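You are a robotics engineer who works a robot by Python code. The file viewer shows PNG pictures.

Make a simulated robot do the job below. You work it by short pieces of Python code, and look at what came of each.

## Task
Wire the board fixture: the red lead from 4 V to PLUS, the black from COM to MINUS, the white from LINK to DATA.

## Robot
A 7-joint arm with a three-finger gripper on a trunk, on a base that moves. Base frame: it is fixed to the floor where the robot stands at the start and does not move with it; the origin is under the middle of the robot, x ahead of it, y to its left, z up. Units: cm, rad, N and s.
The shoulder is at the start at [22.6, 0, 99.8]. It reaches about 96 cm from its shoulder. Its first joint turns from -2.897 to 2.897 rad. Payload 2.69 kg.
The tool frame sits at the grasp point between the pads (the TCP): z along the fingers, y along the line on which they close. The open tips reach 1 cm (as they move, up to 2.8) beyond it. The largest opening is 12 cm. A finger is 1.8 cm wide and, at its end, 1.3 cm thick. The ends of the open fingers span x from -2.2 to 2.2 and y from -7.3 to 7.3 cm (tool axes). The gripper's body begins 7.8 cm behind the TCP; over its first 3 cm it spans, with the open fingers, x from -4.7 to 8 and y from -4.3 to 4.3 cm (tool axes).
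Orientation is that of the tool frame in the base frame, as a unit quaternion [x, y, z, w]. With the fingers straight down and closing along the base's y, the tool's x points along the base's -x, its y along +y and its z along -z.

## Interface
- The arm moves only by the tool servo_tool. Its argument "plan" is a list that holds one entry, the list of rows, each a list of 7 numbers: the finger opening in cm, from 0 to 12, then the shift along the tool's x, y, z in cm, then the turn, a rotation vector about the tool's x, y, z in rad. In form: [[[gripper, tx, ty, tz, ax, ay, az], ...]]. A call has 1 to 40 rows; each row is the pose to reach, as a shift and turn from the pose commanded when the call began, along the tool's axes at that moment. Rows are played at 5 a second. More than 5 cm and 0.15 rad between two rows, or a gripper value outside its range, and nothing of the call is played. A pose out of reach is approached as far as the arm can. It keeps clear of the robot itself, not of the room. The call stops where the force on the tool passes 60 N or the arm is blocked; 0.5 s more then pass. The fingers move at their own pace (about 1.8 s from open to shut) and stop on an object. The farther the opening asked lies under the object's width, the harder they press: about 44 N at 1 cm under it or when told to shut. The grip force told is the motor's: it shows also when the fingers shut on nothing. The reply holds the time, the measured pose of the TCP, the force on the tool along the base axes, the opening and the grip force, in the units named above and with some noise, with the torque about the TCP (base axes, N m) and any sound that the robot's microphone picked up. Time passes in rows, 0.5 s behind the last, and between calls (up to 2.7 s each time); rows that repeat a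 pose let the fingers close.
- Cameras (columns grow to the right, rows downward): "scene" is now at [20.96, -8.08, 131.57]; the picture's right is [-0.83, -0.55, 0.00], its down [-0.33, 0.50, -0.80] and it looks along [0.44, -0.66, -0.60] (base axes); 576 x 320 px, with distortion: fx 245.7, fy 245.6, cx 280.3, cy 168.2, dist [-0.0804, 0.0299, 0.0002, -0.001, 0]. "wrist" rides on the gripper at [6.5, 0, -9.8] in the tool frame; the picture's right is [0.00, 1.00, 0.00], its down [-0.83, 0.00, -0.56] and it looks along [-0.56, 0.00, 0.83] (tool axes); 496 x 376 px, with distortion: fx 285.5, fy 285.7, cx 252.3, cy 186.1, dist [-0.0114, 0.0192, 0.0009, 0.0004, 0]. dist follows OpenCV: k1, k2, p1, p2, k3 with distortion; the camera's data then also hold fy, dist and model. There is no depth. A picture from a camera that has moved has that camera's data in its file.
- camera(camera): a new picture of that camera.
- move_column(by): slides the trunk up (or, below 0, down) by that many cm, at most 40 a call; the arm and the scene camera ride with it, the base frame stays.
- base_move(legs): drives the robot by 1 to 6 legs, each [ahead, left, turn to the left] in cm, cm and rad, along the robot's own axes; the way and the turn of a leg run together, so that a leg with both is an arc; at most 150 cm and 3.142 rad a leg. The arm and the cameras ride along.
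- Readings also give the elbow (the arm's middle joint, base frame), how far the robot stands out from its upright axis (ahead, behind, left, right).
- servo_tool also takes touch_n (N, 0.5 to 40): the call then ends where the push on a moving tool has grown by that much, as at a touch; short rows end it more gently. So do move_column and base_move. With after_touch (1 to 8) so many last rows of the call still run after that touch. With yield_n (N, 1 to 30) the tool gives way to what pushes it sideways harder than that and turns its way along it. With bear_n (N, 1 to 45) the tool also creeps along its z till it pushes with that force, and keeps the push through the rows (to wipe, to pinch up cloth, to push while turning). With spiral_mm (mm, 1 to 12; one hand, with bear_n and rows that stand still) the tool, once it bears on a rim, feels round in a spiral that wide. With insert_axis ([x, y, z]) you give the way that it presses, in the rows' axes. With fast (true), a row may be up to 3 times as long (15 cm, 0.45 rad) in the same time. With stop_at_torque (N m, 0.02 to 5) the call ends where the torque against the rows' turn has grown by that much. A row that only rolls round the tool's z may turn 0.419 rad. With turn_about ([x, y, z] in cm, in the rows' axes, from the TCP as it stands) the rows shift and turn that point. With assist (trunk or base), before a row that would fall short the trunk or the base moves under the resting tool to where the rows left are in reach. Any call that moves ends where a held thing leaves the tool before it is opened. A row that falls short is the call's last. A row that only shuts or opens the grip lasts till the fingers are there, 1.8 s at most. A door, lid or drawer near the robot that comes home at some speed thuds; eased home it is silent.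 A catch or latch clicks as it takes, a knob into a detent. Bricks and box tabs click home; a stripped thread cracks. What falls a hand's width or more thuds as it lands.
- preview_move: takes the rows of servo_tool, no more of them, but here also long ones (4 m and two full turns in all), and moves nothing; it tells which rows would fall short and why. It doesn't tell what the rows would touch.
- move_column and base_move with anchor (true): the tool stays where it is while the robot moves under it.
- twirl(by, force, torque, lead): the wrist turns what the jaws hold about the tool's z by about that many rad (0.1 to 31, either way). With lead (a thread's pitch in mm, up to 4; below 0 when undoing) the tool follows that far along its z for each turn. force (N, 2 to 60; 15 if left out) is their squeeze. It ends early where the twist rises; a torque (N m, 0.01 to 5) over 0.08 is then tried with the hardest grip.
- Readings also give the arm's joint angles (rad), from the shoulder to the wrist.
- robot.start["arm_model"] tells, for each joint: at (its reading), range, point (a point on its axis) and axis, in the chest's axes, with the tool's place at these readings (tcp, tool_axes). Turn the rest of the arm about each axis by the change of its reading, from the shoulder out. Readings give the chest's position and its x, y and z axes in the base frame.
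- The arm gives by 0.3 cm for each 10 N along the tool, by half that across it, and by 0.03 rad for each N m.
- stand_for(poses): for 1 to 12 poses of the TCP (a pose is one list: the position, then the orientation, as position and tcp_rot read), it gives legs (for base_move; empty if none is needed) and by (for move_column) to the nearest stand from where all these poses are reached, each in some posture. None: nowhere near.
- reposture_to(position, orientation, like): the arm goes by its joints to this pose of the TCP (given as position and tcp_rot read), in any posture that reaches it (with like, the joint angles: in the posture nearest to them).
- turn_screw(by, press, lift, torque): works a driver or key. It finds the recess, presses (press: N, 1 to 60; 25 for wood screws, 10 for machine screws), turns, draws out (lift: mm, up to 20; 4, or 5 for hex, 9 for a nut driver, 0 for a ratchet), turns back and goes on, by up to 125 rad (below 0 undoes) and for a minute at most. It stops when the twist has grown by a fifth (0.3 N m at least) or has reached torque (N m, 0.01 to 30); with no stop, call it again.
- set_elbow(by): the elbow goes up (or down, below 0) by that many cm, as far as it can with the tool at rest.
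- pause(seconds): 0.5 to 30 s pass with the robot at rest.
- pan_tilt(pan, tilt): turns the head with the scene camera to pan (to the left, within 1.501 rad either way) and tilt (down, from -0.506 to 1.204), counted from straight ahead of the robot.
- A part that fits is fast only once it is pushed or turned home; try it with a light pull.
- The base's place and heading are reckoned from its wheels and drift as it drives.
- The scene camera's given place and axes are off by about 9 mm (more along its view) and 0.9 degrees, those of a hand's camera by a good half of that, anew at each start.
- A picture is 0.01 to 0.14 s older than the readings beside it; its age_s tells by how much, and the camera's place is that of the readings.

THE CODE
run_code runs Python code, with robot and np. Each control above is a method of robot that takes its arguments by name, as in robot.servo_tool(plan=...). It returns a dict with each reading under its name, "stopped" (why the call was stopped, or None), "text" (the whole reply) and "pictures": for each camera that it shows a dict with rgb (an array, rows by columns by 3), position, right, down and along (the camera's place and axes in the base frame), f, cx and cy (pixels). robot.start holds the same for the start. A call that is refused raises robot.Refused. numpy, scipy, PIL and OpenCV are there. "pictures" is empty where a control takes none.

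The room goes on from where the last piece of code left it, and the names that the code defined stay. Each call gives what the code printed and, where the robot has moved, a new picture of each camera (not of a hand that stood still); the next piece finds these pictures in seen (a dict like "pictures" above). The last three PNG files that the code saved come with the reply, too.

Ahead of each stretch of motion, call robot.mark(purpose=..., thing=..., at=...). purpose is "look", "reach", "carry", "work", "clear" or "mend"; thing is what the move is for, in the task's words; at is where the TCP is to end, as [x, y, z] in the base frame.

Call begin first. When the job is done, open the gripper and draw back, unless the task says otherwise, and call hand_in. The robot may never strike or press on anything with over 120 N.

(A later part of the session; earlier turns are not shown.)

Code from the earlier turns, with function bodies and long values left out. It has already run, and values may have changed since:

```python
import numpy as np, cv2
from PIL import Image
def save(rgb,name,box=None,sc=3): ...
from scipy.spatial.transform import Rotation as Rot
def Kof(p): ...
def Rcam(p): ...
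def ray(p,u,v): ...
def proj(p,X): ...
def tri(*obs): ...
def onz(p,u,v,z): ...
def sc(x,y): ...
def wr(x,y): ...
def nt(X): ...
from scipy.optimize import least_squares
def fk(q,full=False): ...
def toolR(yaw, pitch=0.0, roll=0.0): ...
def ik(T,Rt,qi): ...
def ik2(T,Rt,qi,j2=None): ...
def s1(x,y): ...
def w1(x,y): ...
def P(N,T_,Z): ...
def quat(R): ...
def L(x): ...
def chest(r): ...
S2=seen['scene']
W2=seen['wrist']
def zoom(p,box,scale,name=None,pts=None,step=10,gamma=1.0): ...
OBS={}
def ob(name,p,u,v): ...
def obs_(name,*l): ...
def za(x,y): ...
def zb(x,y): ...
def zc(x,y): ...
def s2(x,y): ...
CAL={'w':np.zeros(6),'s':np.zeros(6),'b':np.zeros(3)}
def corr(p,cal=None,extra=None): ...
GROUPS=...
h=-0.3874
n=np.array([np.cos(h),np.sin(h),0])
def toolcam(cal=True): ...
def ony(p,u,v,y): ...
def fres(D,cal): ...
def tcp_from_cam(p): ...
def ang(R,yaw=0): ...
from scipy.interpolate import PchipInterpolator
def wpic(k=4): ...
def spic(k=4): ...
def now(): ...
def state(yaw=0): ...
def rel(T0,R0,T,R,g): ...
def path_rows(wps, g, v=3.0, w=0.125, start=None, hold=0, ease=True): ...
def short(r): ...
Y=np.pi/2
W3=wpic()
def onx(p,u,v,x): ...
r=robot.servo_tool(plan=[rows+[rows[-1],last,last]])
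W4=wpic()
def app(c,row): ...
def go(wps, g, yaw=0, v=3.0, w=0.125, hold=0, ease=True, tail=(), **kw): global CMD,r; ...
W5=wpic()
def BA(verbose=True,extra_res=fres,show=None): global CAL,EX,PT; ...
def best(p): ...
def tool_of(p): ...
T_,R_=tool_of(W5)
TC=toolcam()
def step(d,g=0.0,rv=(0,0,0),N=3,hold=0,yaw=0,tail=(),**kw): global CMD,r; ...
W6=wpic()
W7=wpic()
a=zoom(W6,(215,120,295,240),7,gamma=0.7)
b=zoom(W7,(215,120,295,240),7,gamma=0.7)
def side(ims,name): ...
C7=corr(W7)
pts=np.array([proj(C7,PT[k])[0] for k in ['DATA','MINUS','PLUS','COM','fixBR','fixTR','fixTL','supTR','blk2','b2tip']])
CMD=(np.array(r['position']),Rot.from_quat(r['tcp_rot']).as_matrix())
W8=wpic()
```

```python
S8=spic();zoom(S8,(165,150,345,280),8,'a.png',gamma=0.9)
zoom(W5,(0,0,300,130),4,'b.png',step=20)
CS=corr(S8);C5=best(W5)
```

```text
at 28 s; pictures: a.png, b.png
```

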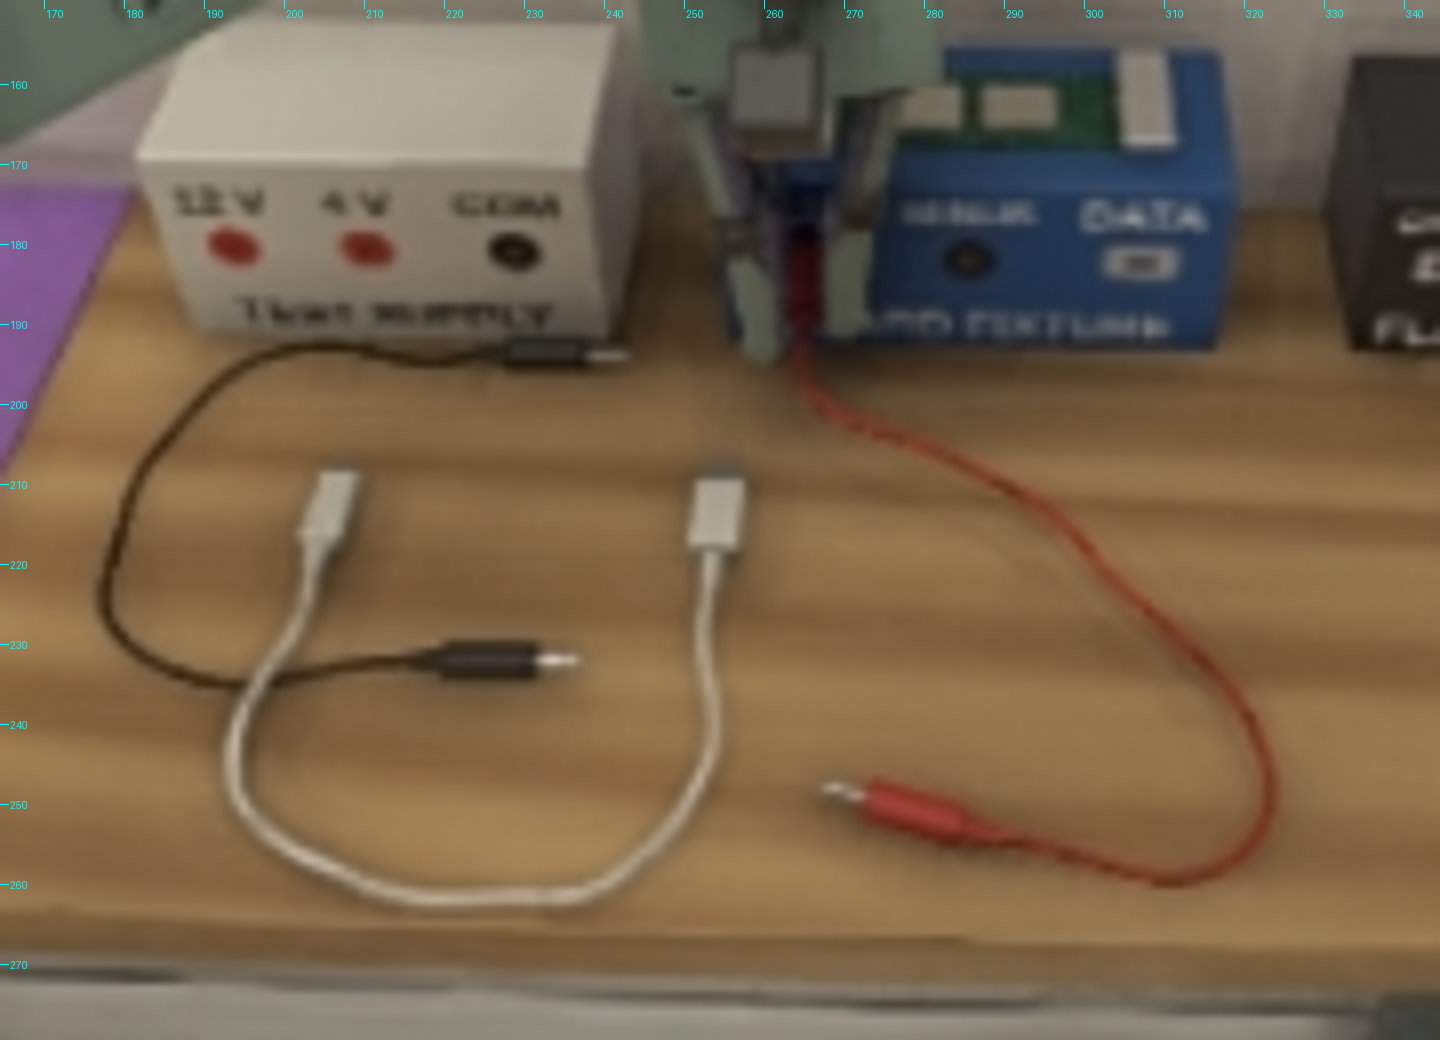

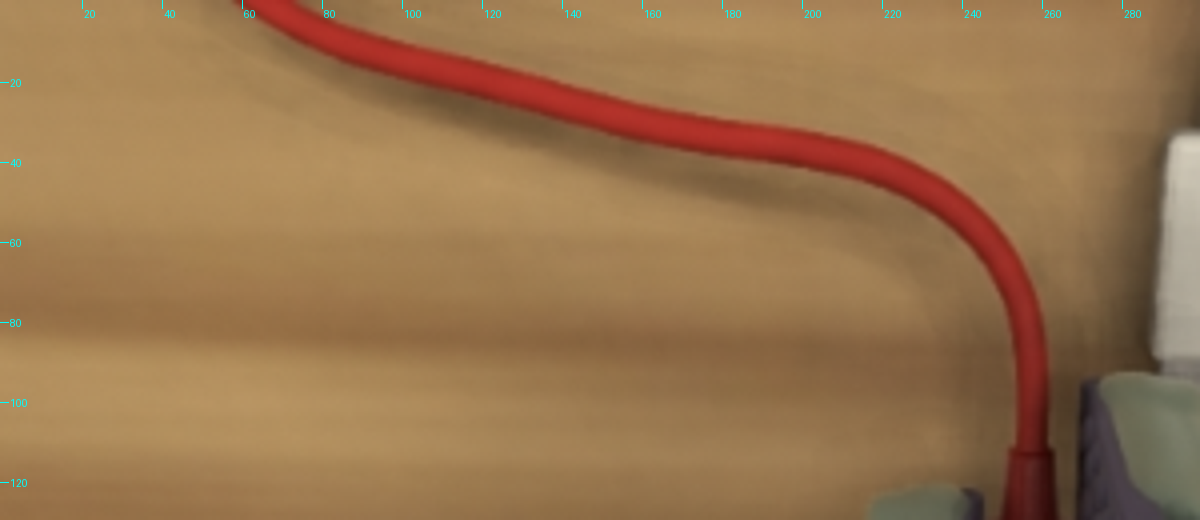

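```python
from scipy.ndimage import map_coordinates
def trace(p,pts,z,score,half=4,sub=3):
    # refine a rough polyline on a thin cable and drop it on the plane z
    pts=np.array(pts,float);d=np.r_[0,np.cumsum(np.linalg.norm(np.diff(pts,axis=0),axis=1))]
    f=PchipInterpolator(d,pts);ss=np.arange(0,d[-1],sub);out=[]
    for s_ in ss:
        c=f(s_);tg=f(s_,1);nr=np.array([-tg[1],tg[0]])/np.linalg.norm(tg);o=np.linspace(-half,half,8*half+1)
        v=map_coordinates(score,[c[1]+o*nr[1],c[0]+o*nr[0]],order=1);v=np.clip(v-(v.max()+np.median(v))/2,0,None)
        out.append(c+nr*(o@v/max(v.sum(),1e-6)))
    out=np.array(out);q=best(p);return out,np.array([nt(onz(q,u,v,z)) for u,v in out])
im=W2['rgb'].astype(float)
px,Xw=trace(W2,[(272.5,161),(273.5,143),(269.5,115),(277,89),(291,71),(305,63),(330,60.5),(355,60.5),(378,70),(398,82),(406,100),(402,120),(391,137),(383,156)],80.1,im[...,2])
sl=np.r_[0,np.cumsum(np.linalg.norm(np.diff(Xw,axis=0),axis=1))];print(sl[-1])
for a in np.linspace(0,1,13): print(round(a,2),[round(np.interp(a*sl[-1],sl,Xw[:,i]),2) for i in (0,1)])
zoom(W2,(250,30,430,200),6,'a.png',pts=px[::3])
for pp in [(421,269),(385,178),(300,266.5),(200,264)]: print(pp,nt(onz(best(S2),*pp,79.95)))
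for pp in [(150,46),(300,50),(400,53)]: print(pp,nt(onz(best(W2),*pp,79.95)))
CS=corr(S8)
for pp in [(272.5,249),(285,252),(267,248),(323.5,248),(311,259.5)]: print(pp,nt(onz(CS,*pp,80.4)))
for yw in (Y,-Y):
    wps=[(P(83.3,-37.1,89.5),toolR(h)),(P(72,-31,89),toolR(h+yw*.65)),(P(66.9,-28,83),toolR(h+yw)),(P(77,-28,104),toolR(h+yw)),(P(77,-61,104),toolR(h+yw)),(P(67.5,-61,83),toolR(h+yw))]
    print(robot.preview_move(plan=[[rel(*CMD,p_,R_,2) for p_,R_ in wps]])['text'])
```

```text
30.135555052550814
0.0 [np.float64(76.45), np.float64(-34.58)]
0.08 [np.float64(73.95), np.float64(-34.58)]
0.17 [np.float64(71.51), np.float64(-35.19)]
0.25 [np.float64(69.06), np.float64(-34.85)]
0.33 [np.float64(66.9), np.float64(-33.61)]
0.42 [np.float64(65.78), np.float64(-31.44)]
0.5 [np.float64(65.56), np.float64(-28.94)]
0.58 [np.float64(65.8), np.float64(-26.46)]
0.67 [np.float64(66.71), np.float64(-24.12)]
0.75 [np.float64(68.12), np.float64(-22.08)]
0.83 [np.float64(70.45), np.float64(-21.23)]
0.92 [np.float64(72.89), np.float64(-21.7)]
1.0 [np.float64(75.35), np.float64(-22.11)]
(421, 269) [ 64.8  -72.14  79.95]
(385, 178) [ 93.482 -72.446  79.95 ]
(300, 266.5) [ 65.161 -45.847  79.95 ]
(200, 264) [ 65.018 -24.179  79.95 ]
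(150, 46) [ 64.874 -46.593  79.95 ]
(300, 50) [ 64.827 -32.772  79.95 ]
(400, 53) [ 64.826 -23.511  79.95 ]
(272.5, 249) [ 68.823 -39.708  80.4  ]
(285, 252) [ 68.152 -42.512  80.4  ]
(267, 248) [ 69.039 -38.462  80.4  ]
(323.5, 248) [ 69.325 -51.16   80.4  ]
(311, 259.5) [ 66.473 -48.166  80.4  ]
would fall short: row 6 (row 6: joint 2, 7 at its end (1 is at the shoulder); short by 4.5 cm and 0.0 rad; another posture of the arm reaches the last pose; with assist the robot looks for a place from which the rows are in reach)
every row is in reach
at 28 s; pictures: scene, wrist, a.png
```

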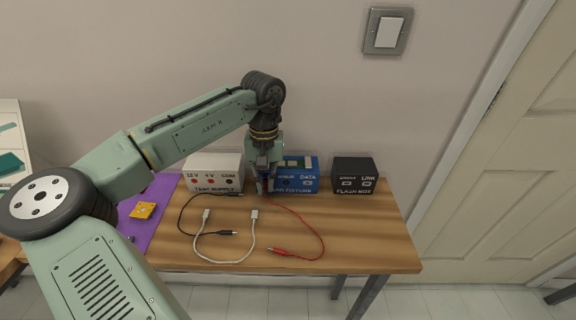

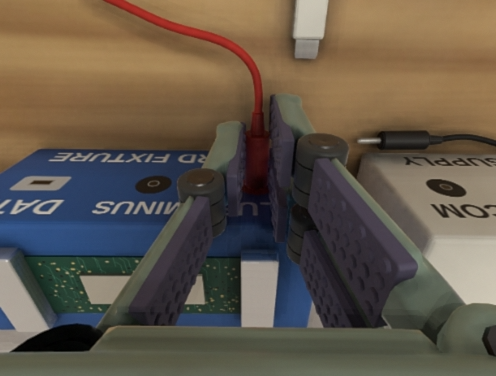

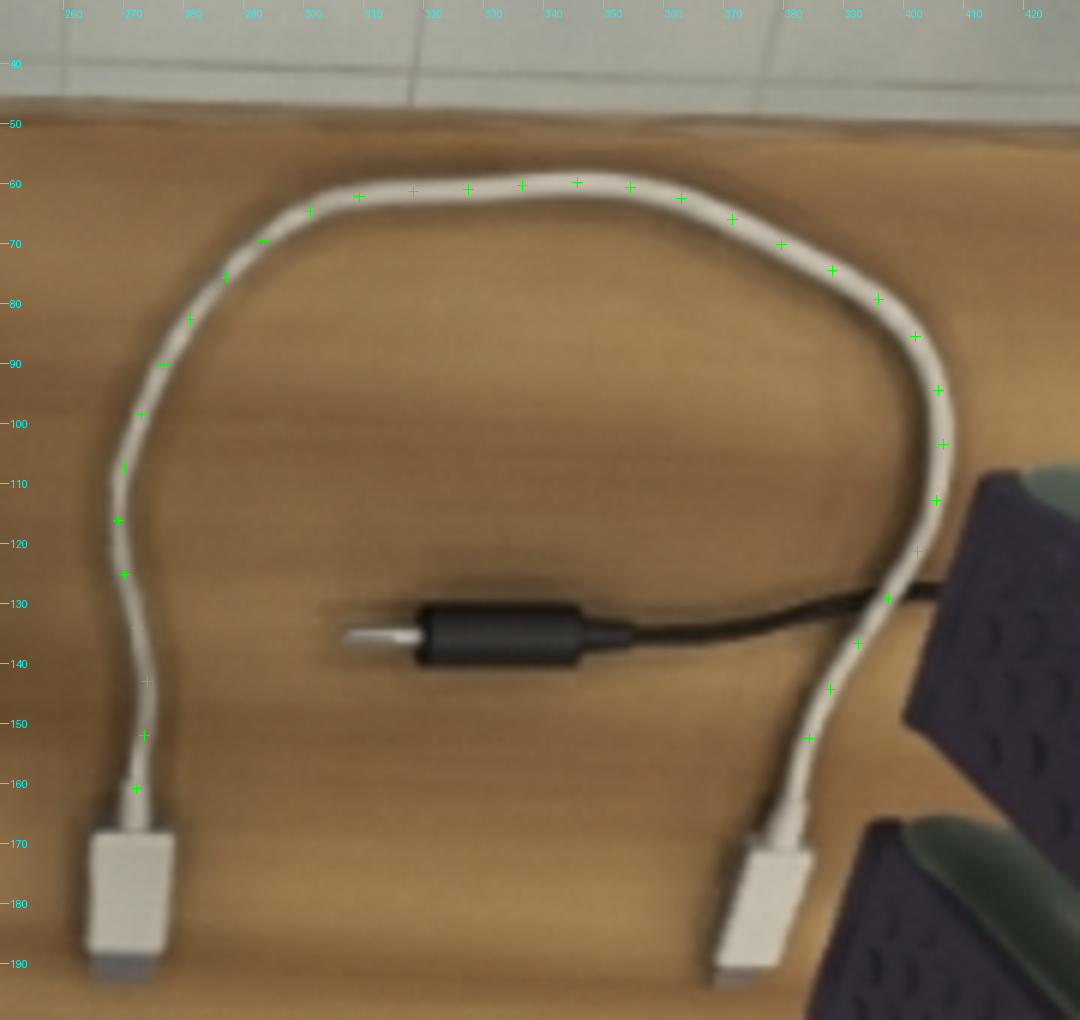

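```python
robot.mark(purpose='clear',thing='red lead in PLUS',at=L(P(83.3,-37.1,89.5)))
step([0,0,0],g=2.3,N=1)
robot.mark(purpose='reach',thing='white lead',at=L(P(65.8,-28.7,82.8)))
go([(P(83.0,-37.1,89.2),toolR(h-0.05)),(P(73,-32,89.5),toolR(h-Y*.6)),(P(65.8,-28.7,84.6),toolR(h-Y))],2.3,-Y)
W9=wpic();S9=spic()
zoom(W9,(150,20,370,260),4,'a.png',gamma=0.9);zoom(S9,(165,150,345,280),7,'b.png',gamma=0.9)
```

```text
t 28.9 stop None F(n,t,z) [-0.72  -0.618  0.6  ] M [-0.029 -0.034  0.02 ] gap 2.23 gf 0.1 q [-0.977, 1.735, 1.424, 1.798, -1.785, -1.712, -0.826] base [-3.38, -44.87, -0.353]
  > mean force: [0.26, 0.12, 0.14]
  > joints allow a turn about the tool's z of: [3.84, -2.269]
cmd [ 84.056 -37.135  86.853] read [ 84.287 -37.14   86.82 ] [0.014 0.043 0.015]
t 32.5 stop None F(n,t,z) [-0.837  0.198  0.3  ] M [ 0.015 -0.037  0.01 ] gap 2.23 gf 0.1 q [-1.587, 1.635, 1.319, 2.372, -1.798, -1.696, 0.796] base [-3.38, -44.87, -0.353]
  > joints allow a turn about the tool's z of: [2.269, -2.618]
cmd [ 65.8 -28.7  84.6] [-0. -0. -0.]
tcp [ 65.773 -28.746  84.58 ] ang [-0.003  0.     0.003]
read [ 65.906 -28.753  84.65 ] [ 0.     0.    -0.001]
at 33 s; pictures: scene, wrist, a.png, b.png
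```

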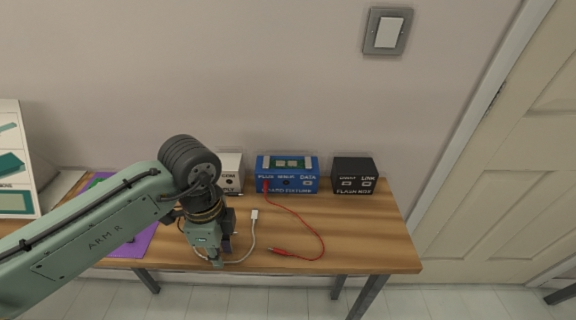

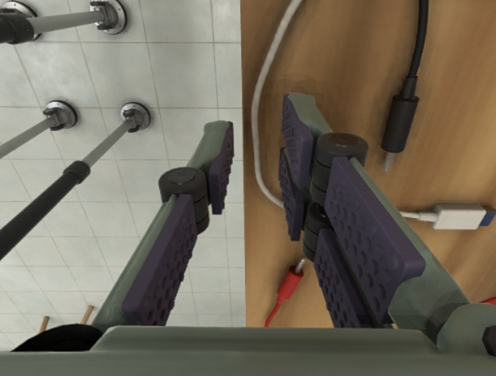

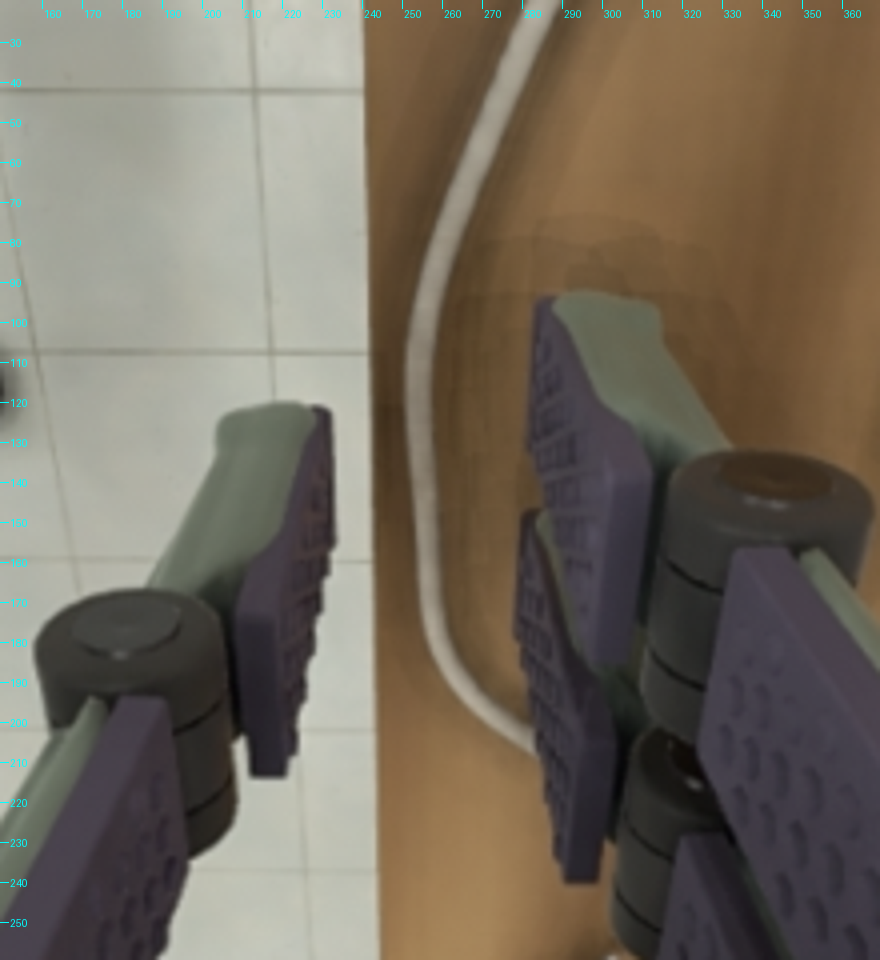

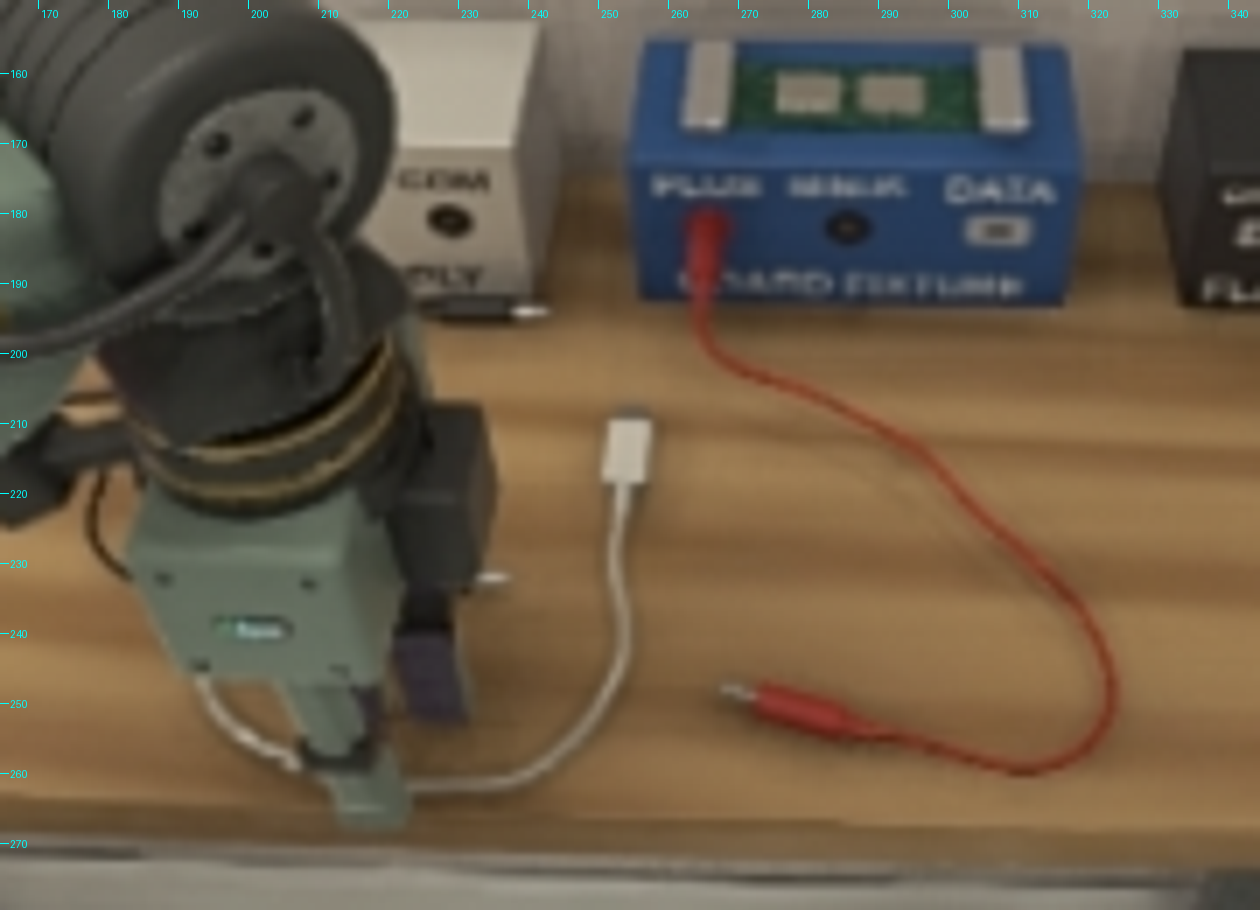

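```python
zs=[0.5,1.0,1.35,1.55]+list(np.arange(1.63,2.1,0.08))
rows=[[2.3,0,0,float(z),0,0,0] for z in zs]+[[2.3,0,0,-0.08,0,0,0]]
r=robot.servo_tool(plan=[rows],touch_n=3,after_touch=1);short(r);print(nt(np.array(r['position'])));state(-Y)
```

```text
t 35.2 stop None F(n,t,z) [ 0.147  0.168 -0.5  ] M [ 0.017 -0.015  0.02 ] gap 2.23 gf 0.1 q [-1.58, 1.632, 1.309, 2.368, -1.803, -1.709, 0.791] base [-3.38, -44.87, -0.353]
  > joints allow a turn about the tool's z of: [2.269, -2.618]
  > a touch in row 8; it went on from row 11
[ 65.787 -28.672  84.91 ]
tcp [ 65.854 -28.693  84.792] ang [-0.002  0.     0.005]
at 35 s; pictures: scene, wrist
```

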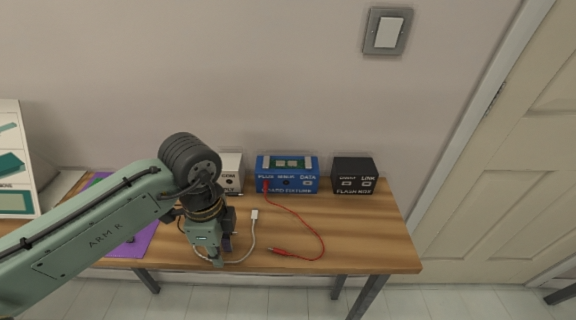

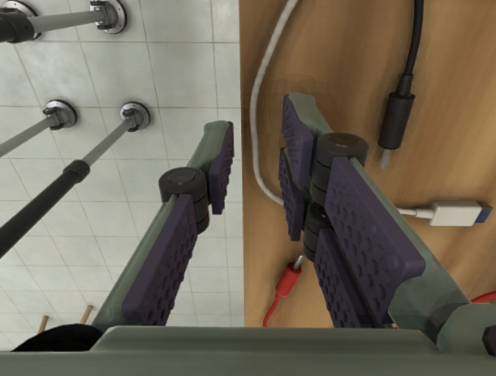

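```python
CMD=(P(65.8,-28.7,84.85),toolR(h-Y))
go([(P(65.8,-28.7,82.83),toolR(h-Y))],2.3,-Y,v=0.6,hold=1,tail=(0,0))
W10=wpic();zoom(W10,(150,20,370,260),4,'a.png',gamma=0.8)
```

```text
t 38.0 stop None F(n,t,z) [ 0.247 -0.871 -0.7  ] M [ 0.    0.   -0.02] gap 0.01 gf 35.7 q [-1.587, 1.602, 1.361, 2.382, -1.747, -1.691, 0.794] base [-3.38, -44.87, -0.353]
  > mean force: [0.01, -0.15, 0.43]
  > joints allow a turn about the tool's z of: [2.094, -3.491]
cmd [ 65.8  -28.7   82.83] [ 0.  0. -0.]
tcp [ 65.717 -28.62   82.943] ang [-0.003  0.001  0.004]
read [ 65.884 -28.697  82.93 ] [-0.001  0.003  0.   ]
at 38 s; pictures: scene, wrist, a.png
```

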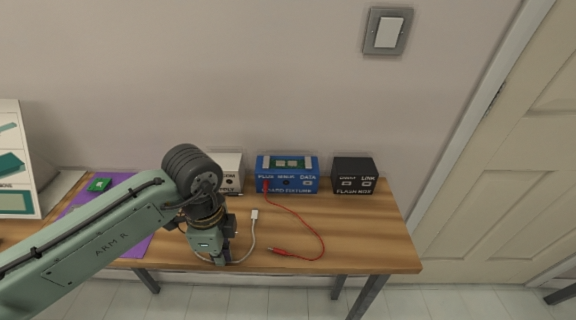

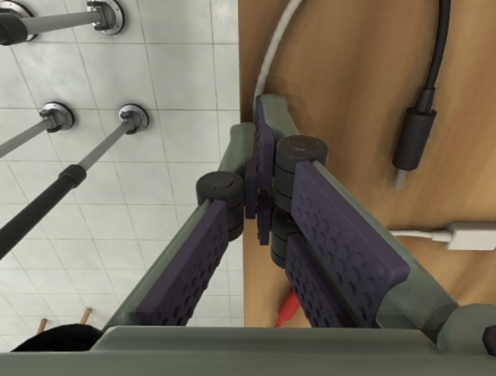

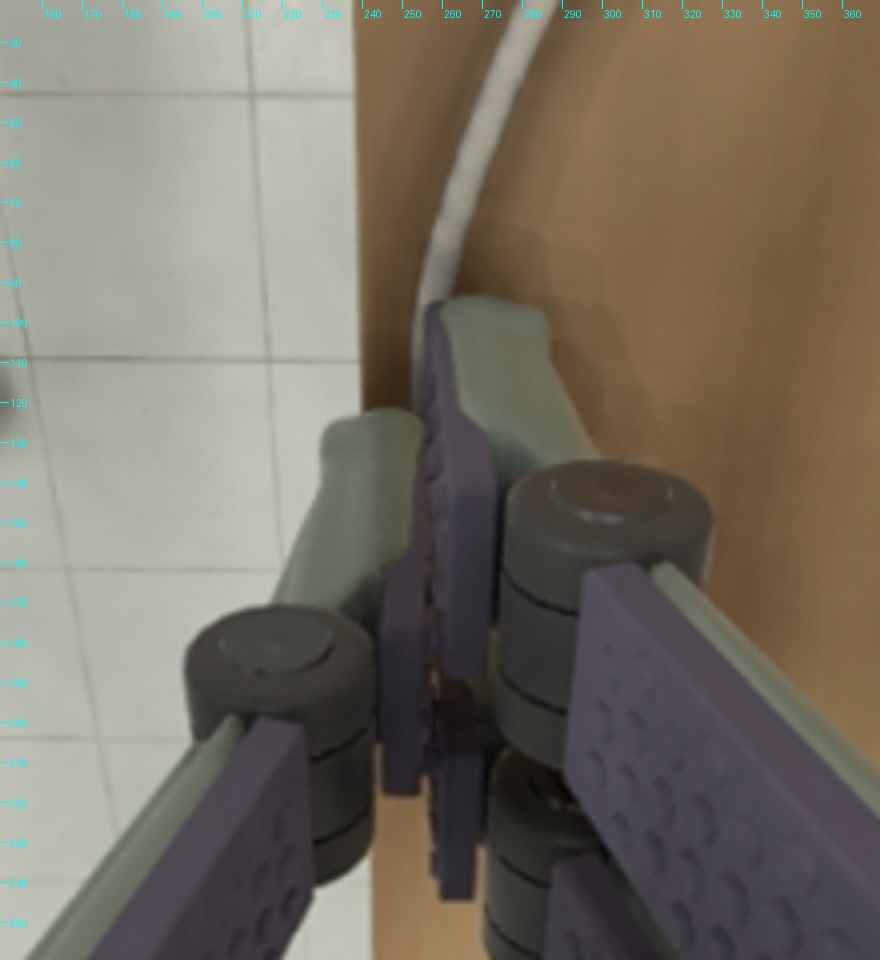

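```python
robot.mark(purpose='carry',thing='white lead aside, before the flash box',at=L(P(67.5,-61,83.1)))
go([(P(66.0,-28.7,84.4),toolR(h-Y))],0.0,-Y,v=0.8,ease=False)
W11=wpic();side([zoom(W10,(190,10,330,170),5,gamma=0.8),zoom(W11,(190,10,330,170),5,gamma=0.8)],'a.png')
```

```text
t 39.1 stop stopped in row 2: the held thing left the tool; the commanded pose is now the measured one F(n,t,z) [-1.073 -0.546  0.1  ] M [0.009 0.004 0.01 ] gap 0.01 gf 35.6 q [-1.583, 1.607, 1.337, 2.375, -1.768, -1.705, 0.792] base [-3.38, -44.87, -0.353]
  > joints allow a turn about the tool's z of: [2.094, -3.142]
  > stopped in row 2: the held thing left the tool; the commanded pose is now the measured one
cmd [ 65.827 -28.546  83.67 ] [-0.002  0.001  0.005]
tcp [ 65.827 -28.546  83.67 ] ang [-0.002  0.001  0.005]
read [ 65.828 -28.666  83.84 ] [-0.001  0.003  0.   ]
at 39 s; pictures: scene, wrist, a.png
```

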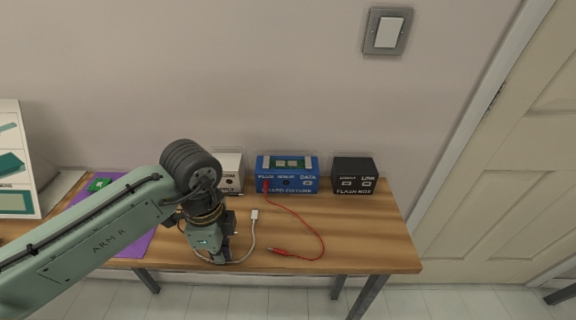

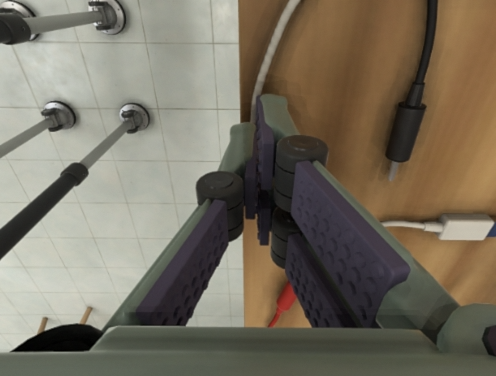

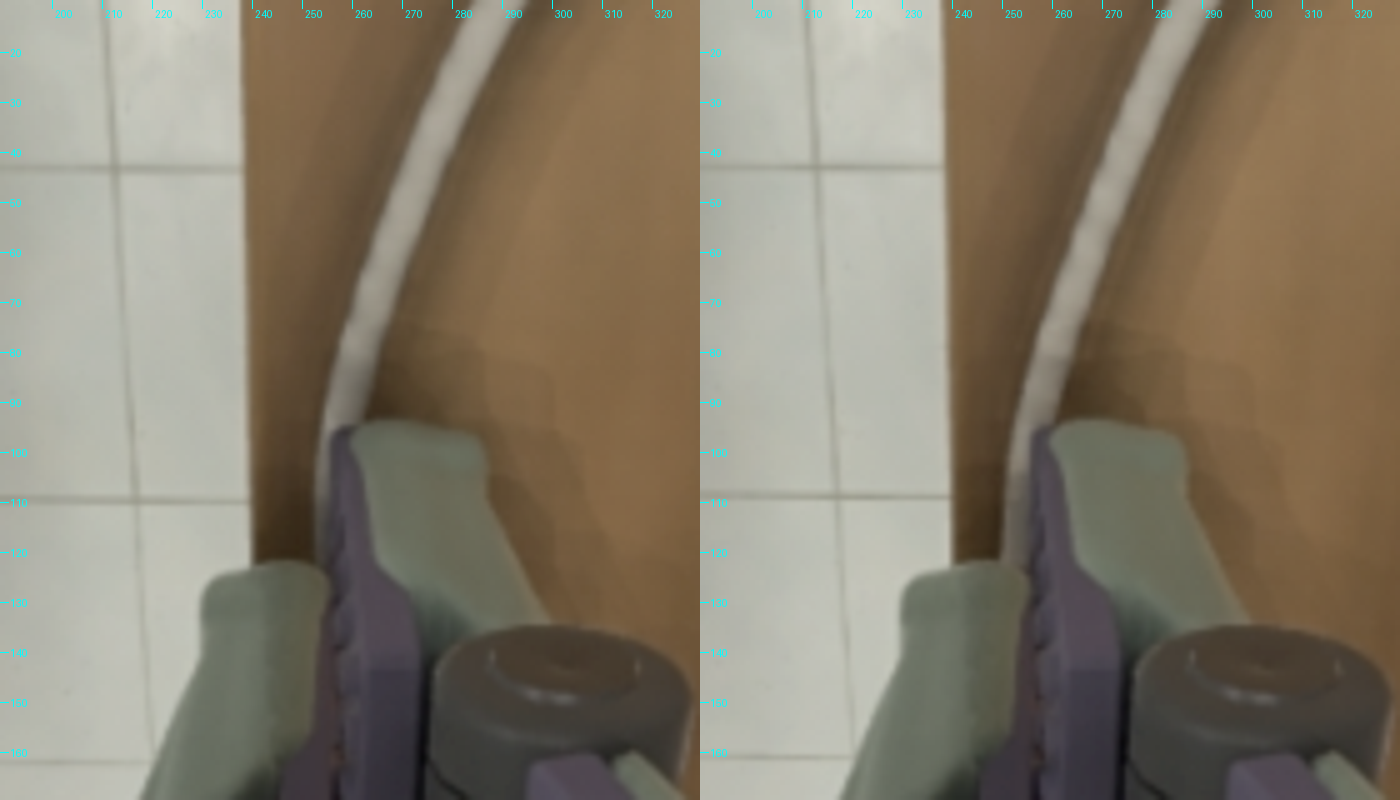

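```python
robot.mark(purpose='mend',thing='white lead',at=L(P(65.83,-28.65,82.7)))
CMD=(P(65.83,-28.62,83.78),toolR(h-Y))
rows=[[1.3,0,0,0,0,0,0],[1.3,0,0,0.45,0,0,0],[1.3,0,0,0.85,0,0,0]]
r=robot.servo_tool(plan=[rows]);short(r);print(nt(np.array(r['position'])))
rows=[[1.3,0,0,0,0,0,0]]*5+[[0,0,0,0,0,0,0]]*2
r=robot.servo_tool(plan=[rows],bear_n=5);short(r);print(nt(np.array(r['position'])));state(-Y)
W12=wpic();side([zoom(W10,(190,10,330,170),5,gamma=0.8),zoom(W12,(190,10,330,170),5,gamma=0.8)],'a.png')
```

```text
t 40.6 stop None F(n,t,z) [0.123 1.022 0.   ] M [-0.043  0.026 -0.01 ] gap 1.28 gf 0.1 q [-1.583, 1.595, 1.361, 2.379, -1.742, -1.696, 0.792] base [-3.38, -44.87, -0.353]
  > joints allow a turn about the tool's z of: [2.094, -3.665]
[ 65.941 -28.652  82.87 ]
t 42.8 stop None F(n,t,z) [-0.223  0.017  6.6  ] M [-0.015  0.037  0.02 ] gap 0.24 gf 43.8 q [-1.585, 1.592, 1.365, 2.382, -1.735, -1.695, 0.792] base [-3.38, -44.87, -0.353]
  > mean force: [0.15, 0.18, 4.16]
  > joints allow a turn about the tool's z of: [2.094, -3.84]
[ 65.904 -28.721  82.6  ]
tcp [ 65.85  -28.554  82.593] ang [-0.002 -0.002  0.004]
at 43 s; pictures: scene, wrist, a.png
```

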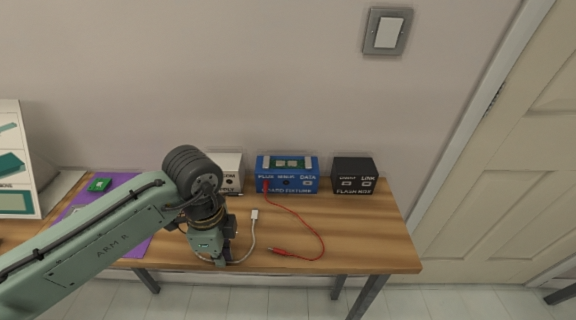

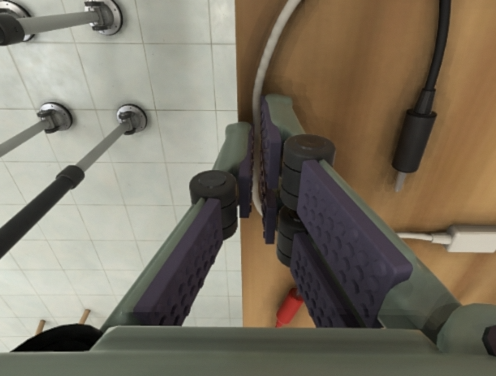

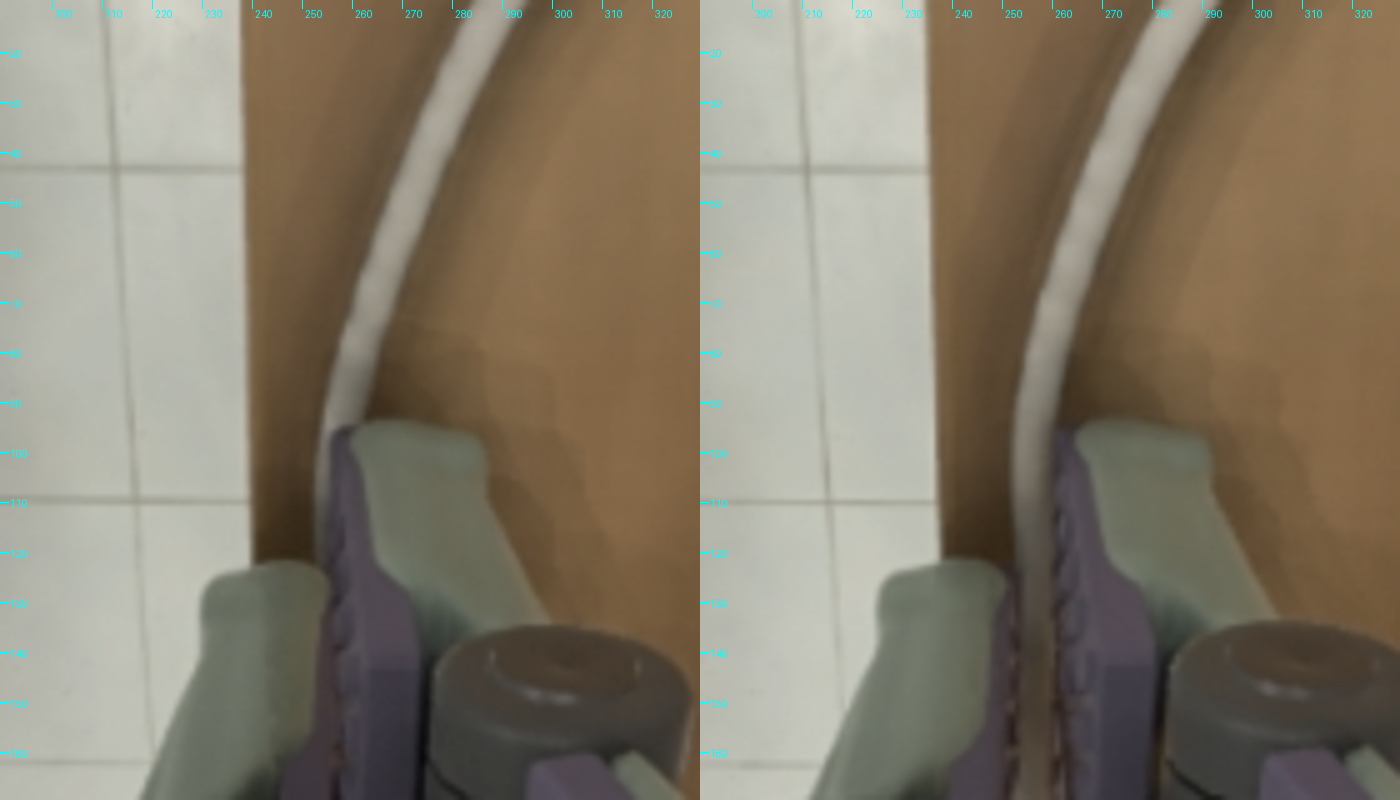

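```python
robot.mark(purpose='carry',thing='white lead aside, before the flash box',at=L(P(67.5,-61,83.1)))
CMD=(P(65.85,-28.62,82.47),toolR(h-Y))
Rm=toolR(h-Y)
go([(P(66.6,-28.6,87),Rm),(P(70,-28.6,93.5),Rm),(P(75,-28.8,99),Rm),(P(76.5,-30,106),Rm)],0.0,-Y,v=2.2)
W13=wpic();S13=spic();zoom(S13,(150,90,350,280),6,'a.png',gamma=0.9)
```

```text
t 46.9 stop None F(n,t,z) [0.387 0.374 0.   ] M [-0.002 -0.022 -0.04 ] gap 0.24 gf 43.7 q [-1.251, 1.986, 1.098, 1.747, -2.093, -1.916, 0.913] base [-3.38, -44.87, -0.353]
  > joints allow a turn about the tool's z of: [2.094, -0.349]
cmd [ 76.5 -30.  106. ] [ 0.  0. -0.]
tcp [ 76.534 -29.981 105.879] ang [-0.003 -0.003  0.003]
read [ 76.62  -29.943 105.87 ] [-0.001 -0.002  0.   ]
at 54 s; pictures: scene, wrist, a.png
```

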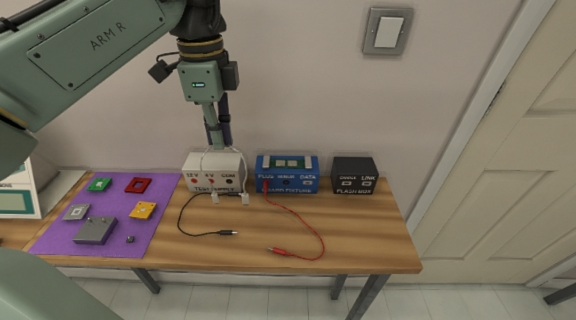

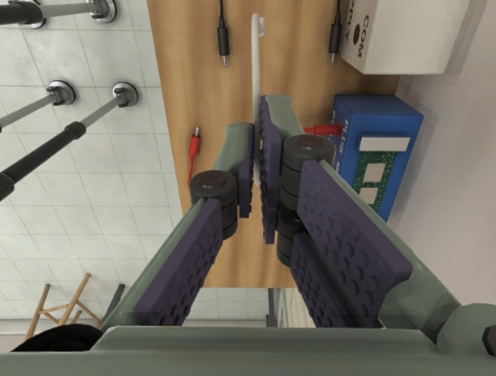

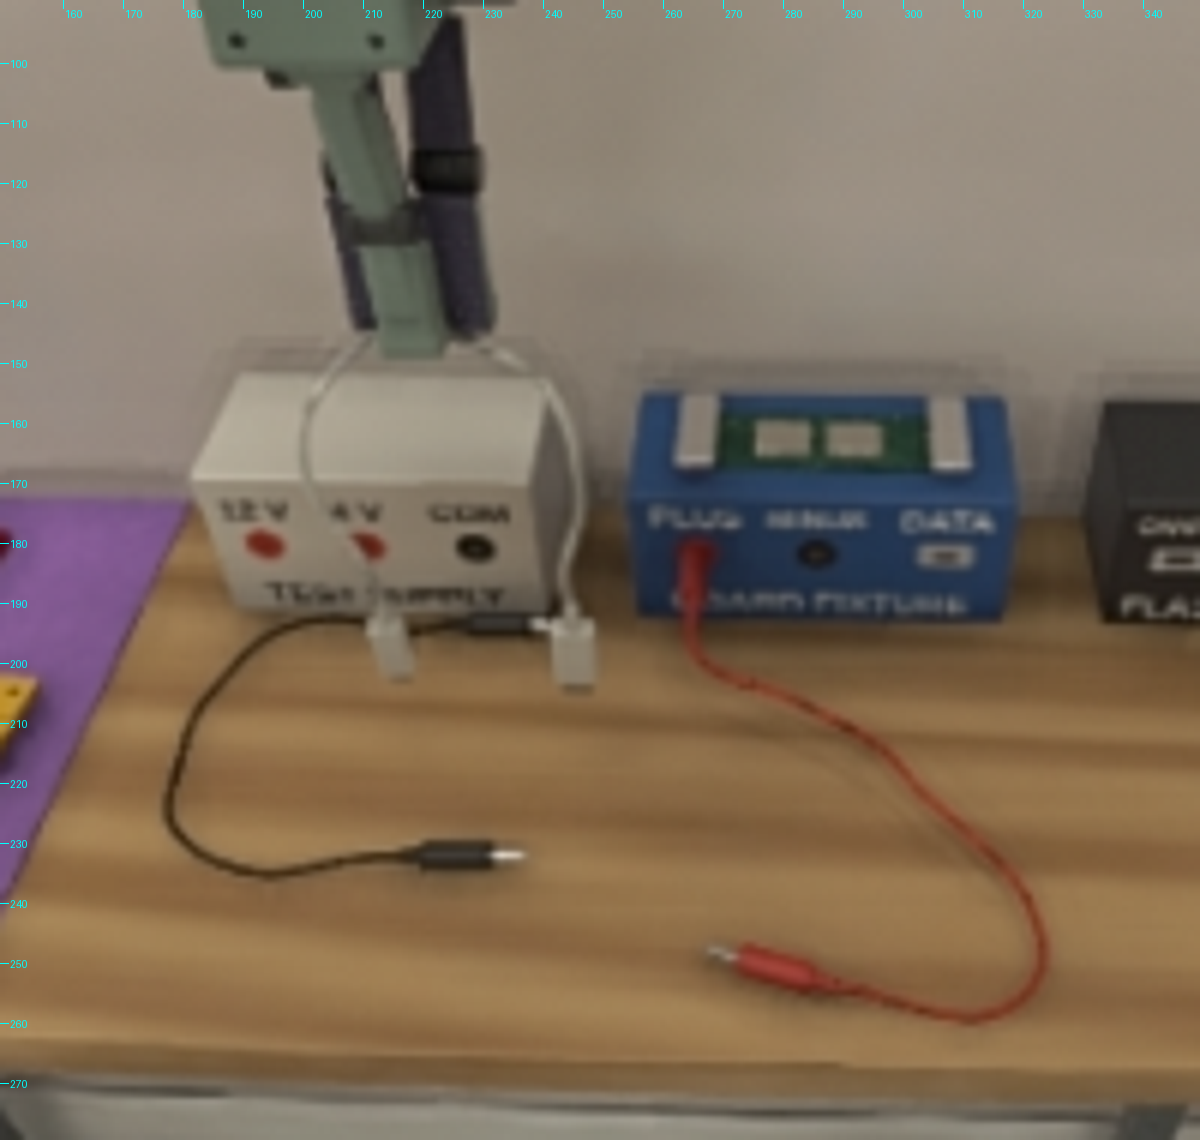

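```python
def onn(p,u,v,N):
    o,d=ray(p,u,v);return o+d*(N-o@n)/(d@n)
CS=corr(S13);print(nt(onn(CS,245.5,204.5,76.5)),nt(onn(CS,216,203,76.5)))
wps=[(P(76.5,-45,106.3),Rm),(P(80.5,-60,104.5),Rm),(P(82,-61.3,101),Rm)]
go(wps,0.0,-Y,v=2.6,hold=3)
S14=spic();W14=wpic();zoom(S14,(270,90,430,280),6,'a.png',gamma=0.8)
```

```text
[ 76.5   -33.239  86.395] [ 76.5   -26.409  86.666]
t 59.1 stop None F(n,t,z) [0.367 0.69  0.1  ] M [-0.059 -0.067  0.03 ] gap 0.24 gf 44.0 q [-0.452, 1.988, 1.316, 1.585, -2.0, -1.796, 0.367] base [-3.38, -44.87, -0.353]
  > mean force: [0.31, 0.33, -0.35]
  > joints allow a turn about the tool's z of: [2.618, -3.316]
cmd [ 82.  -61.3 101. ] [ 0.  0. -0.]
tcp [ 82.136 -61.29  101.094] ang [-0.001 -0.001  0.004]
read [ 82.149 -61.363 101.08 ] [-0.001 -0.002  0.   ]
at 61 s; pictures: scene, wrist, a.png
```

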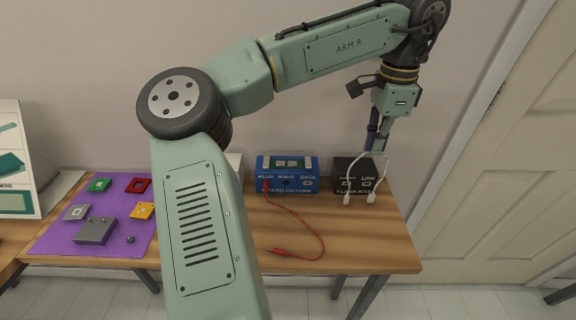

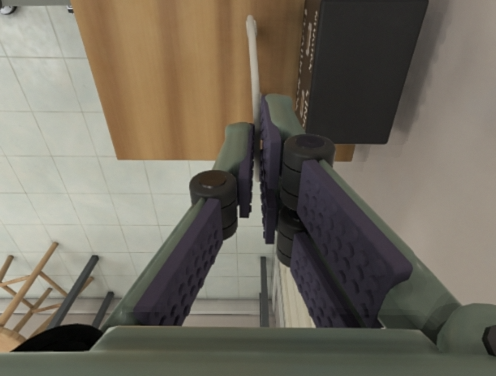

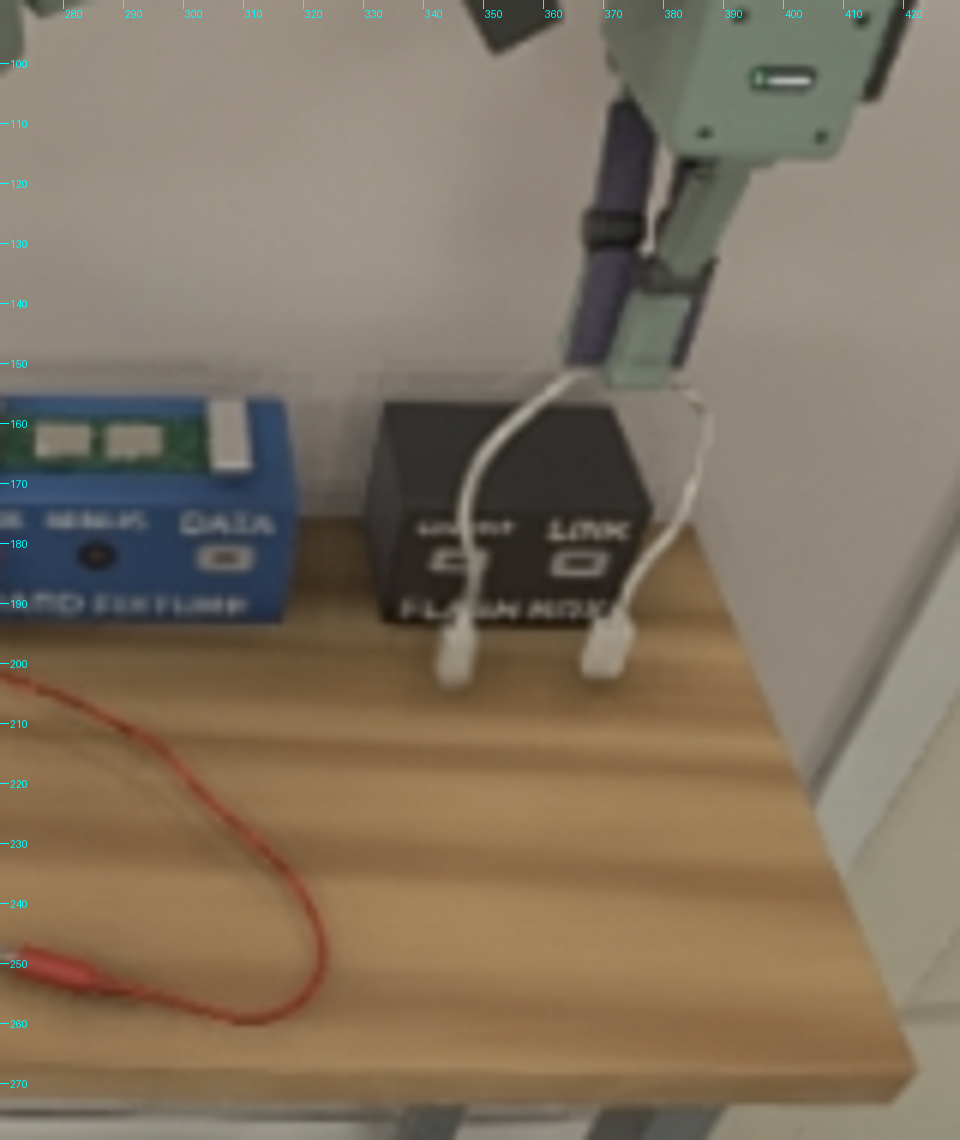

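```python
wps=[(P(N_,-61.3,z+2.55),Rm) for N_,z in [(81,96.6),(77.5,95.1),(72.5,92.2),(68.7,87.5),(66.9,83),(66.6,80.4)]]
go(wps,0.0,-Y,v=1.8)
S15=spic();W15=wpic();zoom(S15,(270,140,430,290),6,'a.png',gamma=0.8)
```

```text
t 65.0 stop None F(n,t,z) [0.686 0.172 1.2  ] M [-0.011 -0.026  0.01 ] gap 0.24 gf 44.0 q [-0.576, 1.84, 1.485, 2.278, -1.834, -1.459, -0.096] base [-3.38, -44.87, -0.353]
  > joints allow a turn about the tool's z of: [3.142, -2.967]
cmd [ 66.6  -61.3   82.95] [ 0.  0. -0.]
tcp [ 66.507 -61.311  83.06 ] ang [-0.003  0.003  0.004]
read [ 66.483 -61.242  83.07 ] [-0.003  0.002  0.   ]
at 65 s; pictures: scene, wrist, a.png
```

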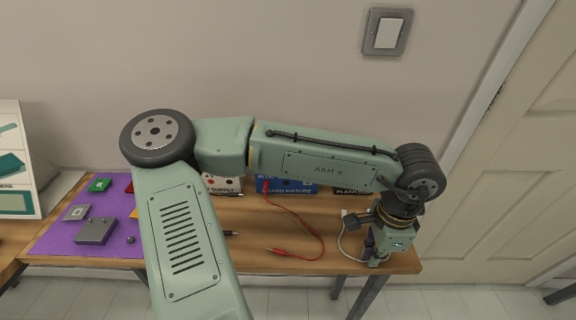

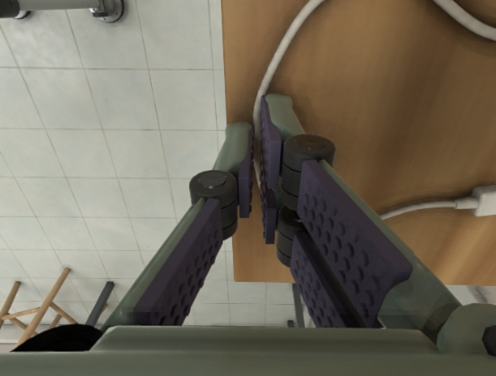

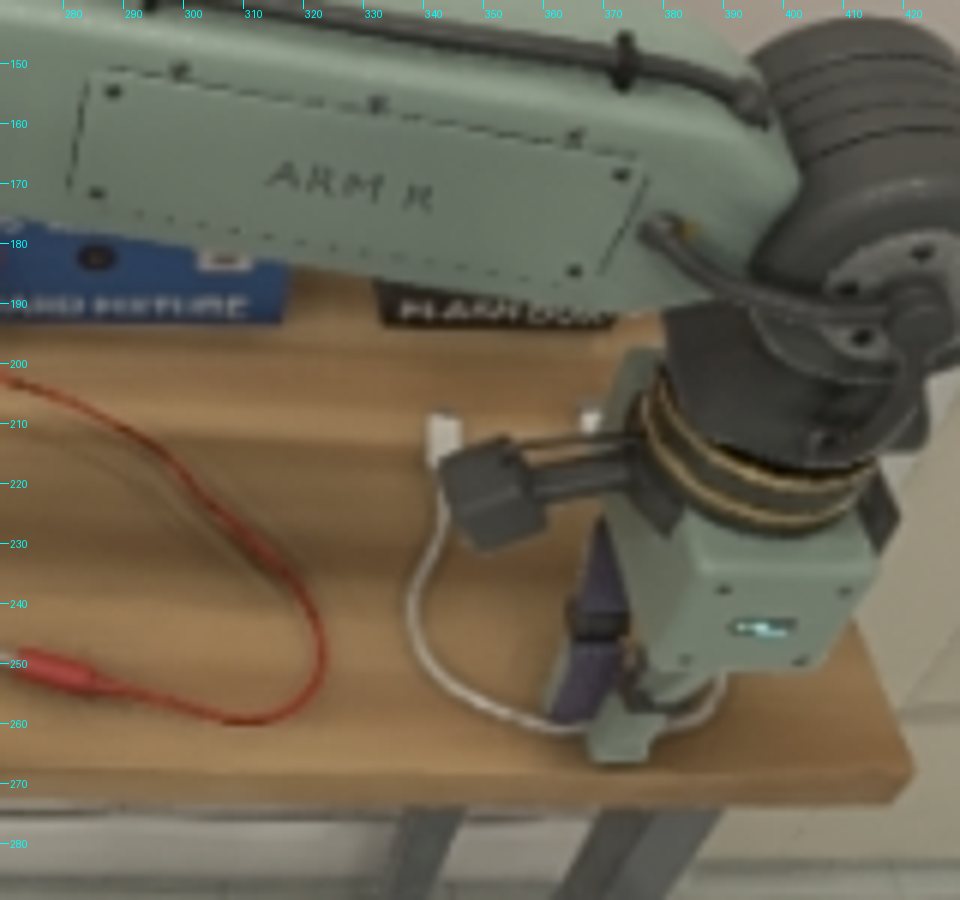

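```python
robot.mark(purpose='clear',thing='white lead',at=L(P(66.8,-60.5,86.5)))
step([0,0,0],g=2.0,N=1,yaw=-Y)
yr=np.radians(77.5)
wps=[(P(66.9,-60.7,86.3),toolR(h-Y+0.06)),(P(69,-52,90),toolR(h-0.1)),(P(68.3,-42.1,86),toolR(h+yr))]
rows=path_rows(wps,2.7,start=CMD,w=0.135);print(len(rows),robot.preview_move(plan=[rows])['text'])
robot.mark(purpose='reach',thing='red lead',at=L(P(68.3,-42.1,82.85)))
go(wps,lambda a:2.0 if a<0.12 else 2.7,yr,w=0.135)
W16=wpic();S16=spic();zoom(W16,(215,85,305,190),10,'a.png',gamma=0.8)
```

```text
t 65.8 stop None F(n,t,z) [-0.113  0.278  0.3  ] M [0.003 0.045 0.   ] gap 1.95 gf 0.0 q [-0.576, 1.841, 1.485, 2.278, -1.834, -1.459, -0.096] base [-3.38, -44.87, -0.353]
  > mean force: [0.05, -0.15, -0.13]
  > joints allow a turn about the tool's z of: [3.142, -2.967]
cmd [ 66.6  -61.3   82.95] read [ 66.483 -61.242  83.08 ] [-0.003  0.002  0.   ]
25 every row is in reach
t 71.2 stop None F(n,t,z) [-0.463 -0.189 -0.5  ] M [0.002 0.022 0.   ] gap 2.65 gf 0.1 q [-1.23, 1.92, 1.374, 2.37, -1.953, -1.454, -2.475] base [-3.38, -44.87, -0.353]
  > joints allow a turn about the tool's z of: [5.585, -0.524]
cmd [ 68.3 -42.1  86. ] [ 0.  0. -0.]
tcp [ 68.207 -42.124  86.131] ang [ 0.002 -0.     0.005]
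read [ 68.337 -42.017  86.1  ] [0.    0.    0.002]
at 71 s; pictures: scene, wrist, a.png
```

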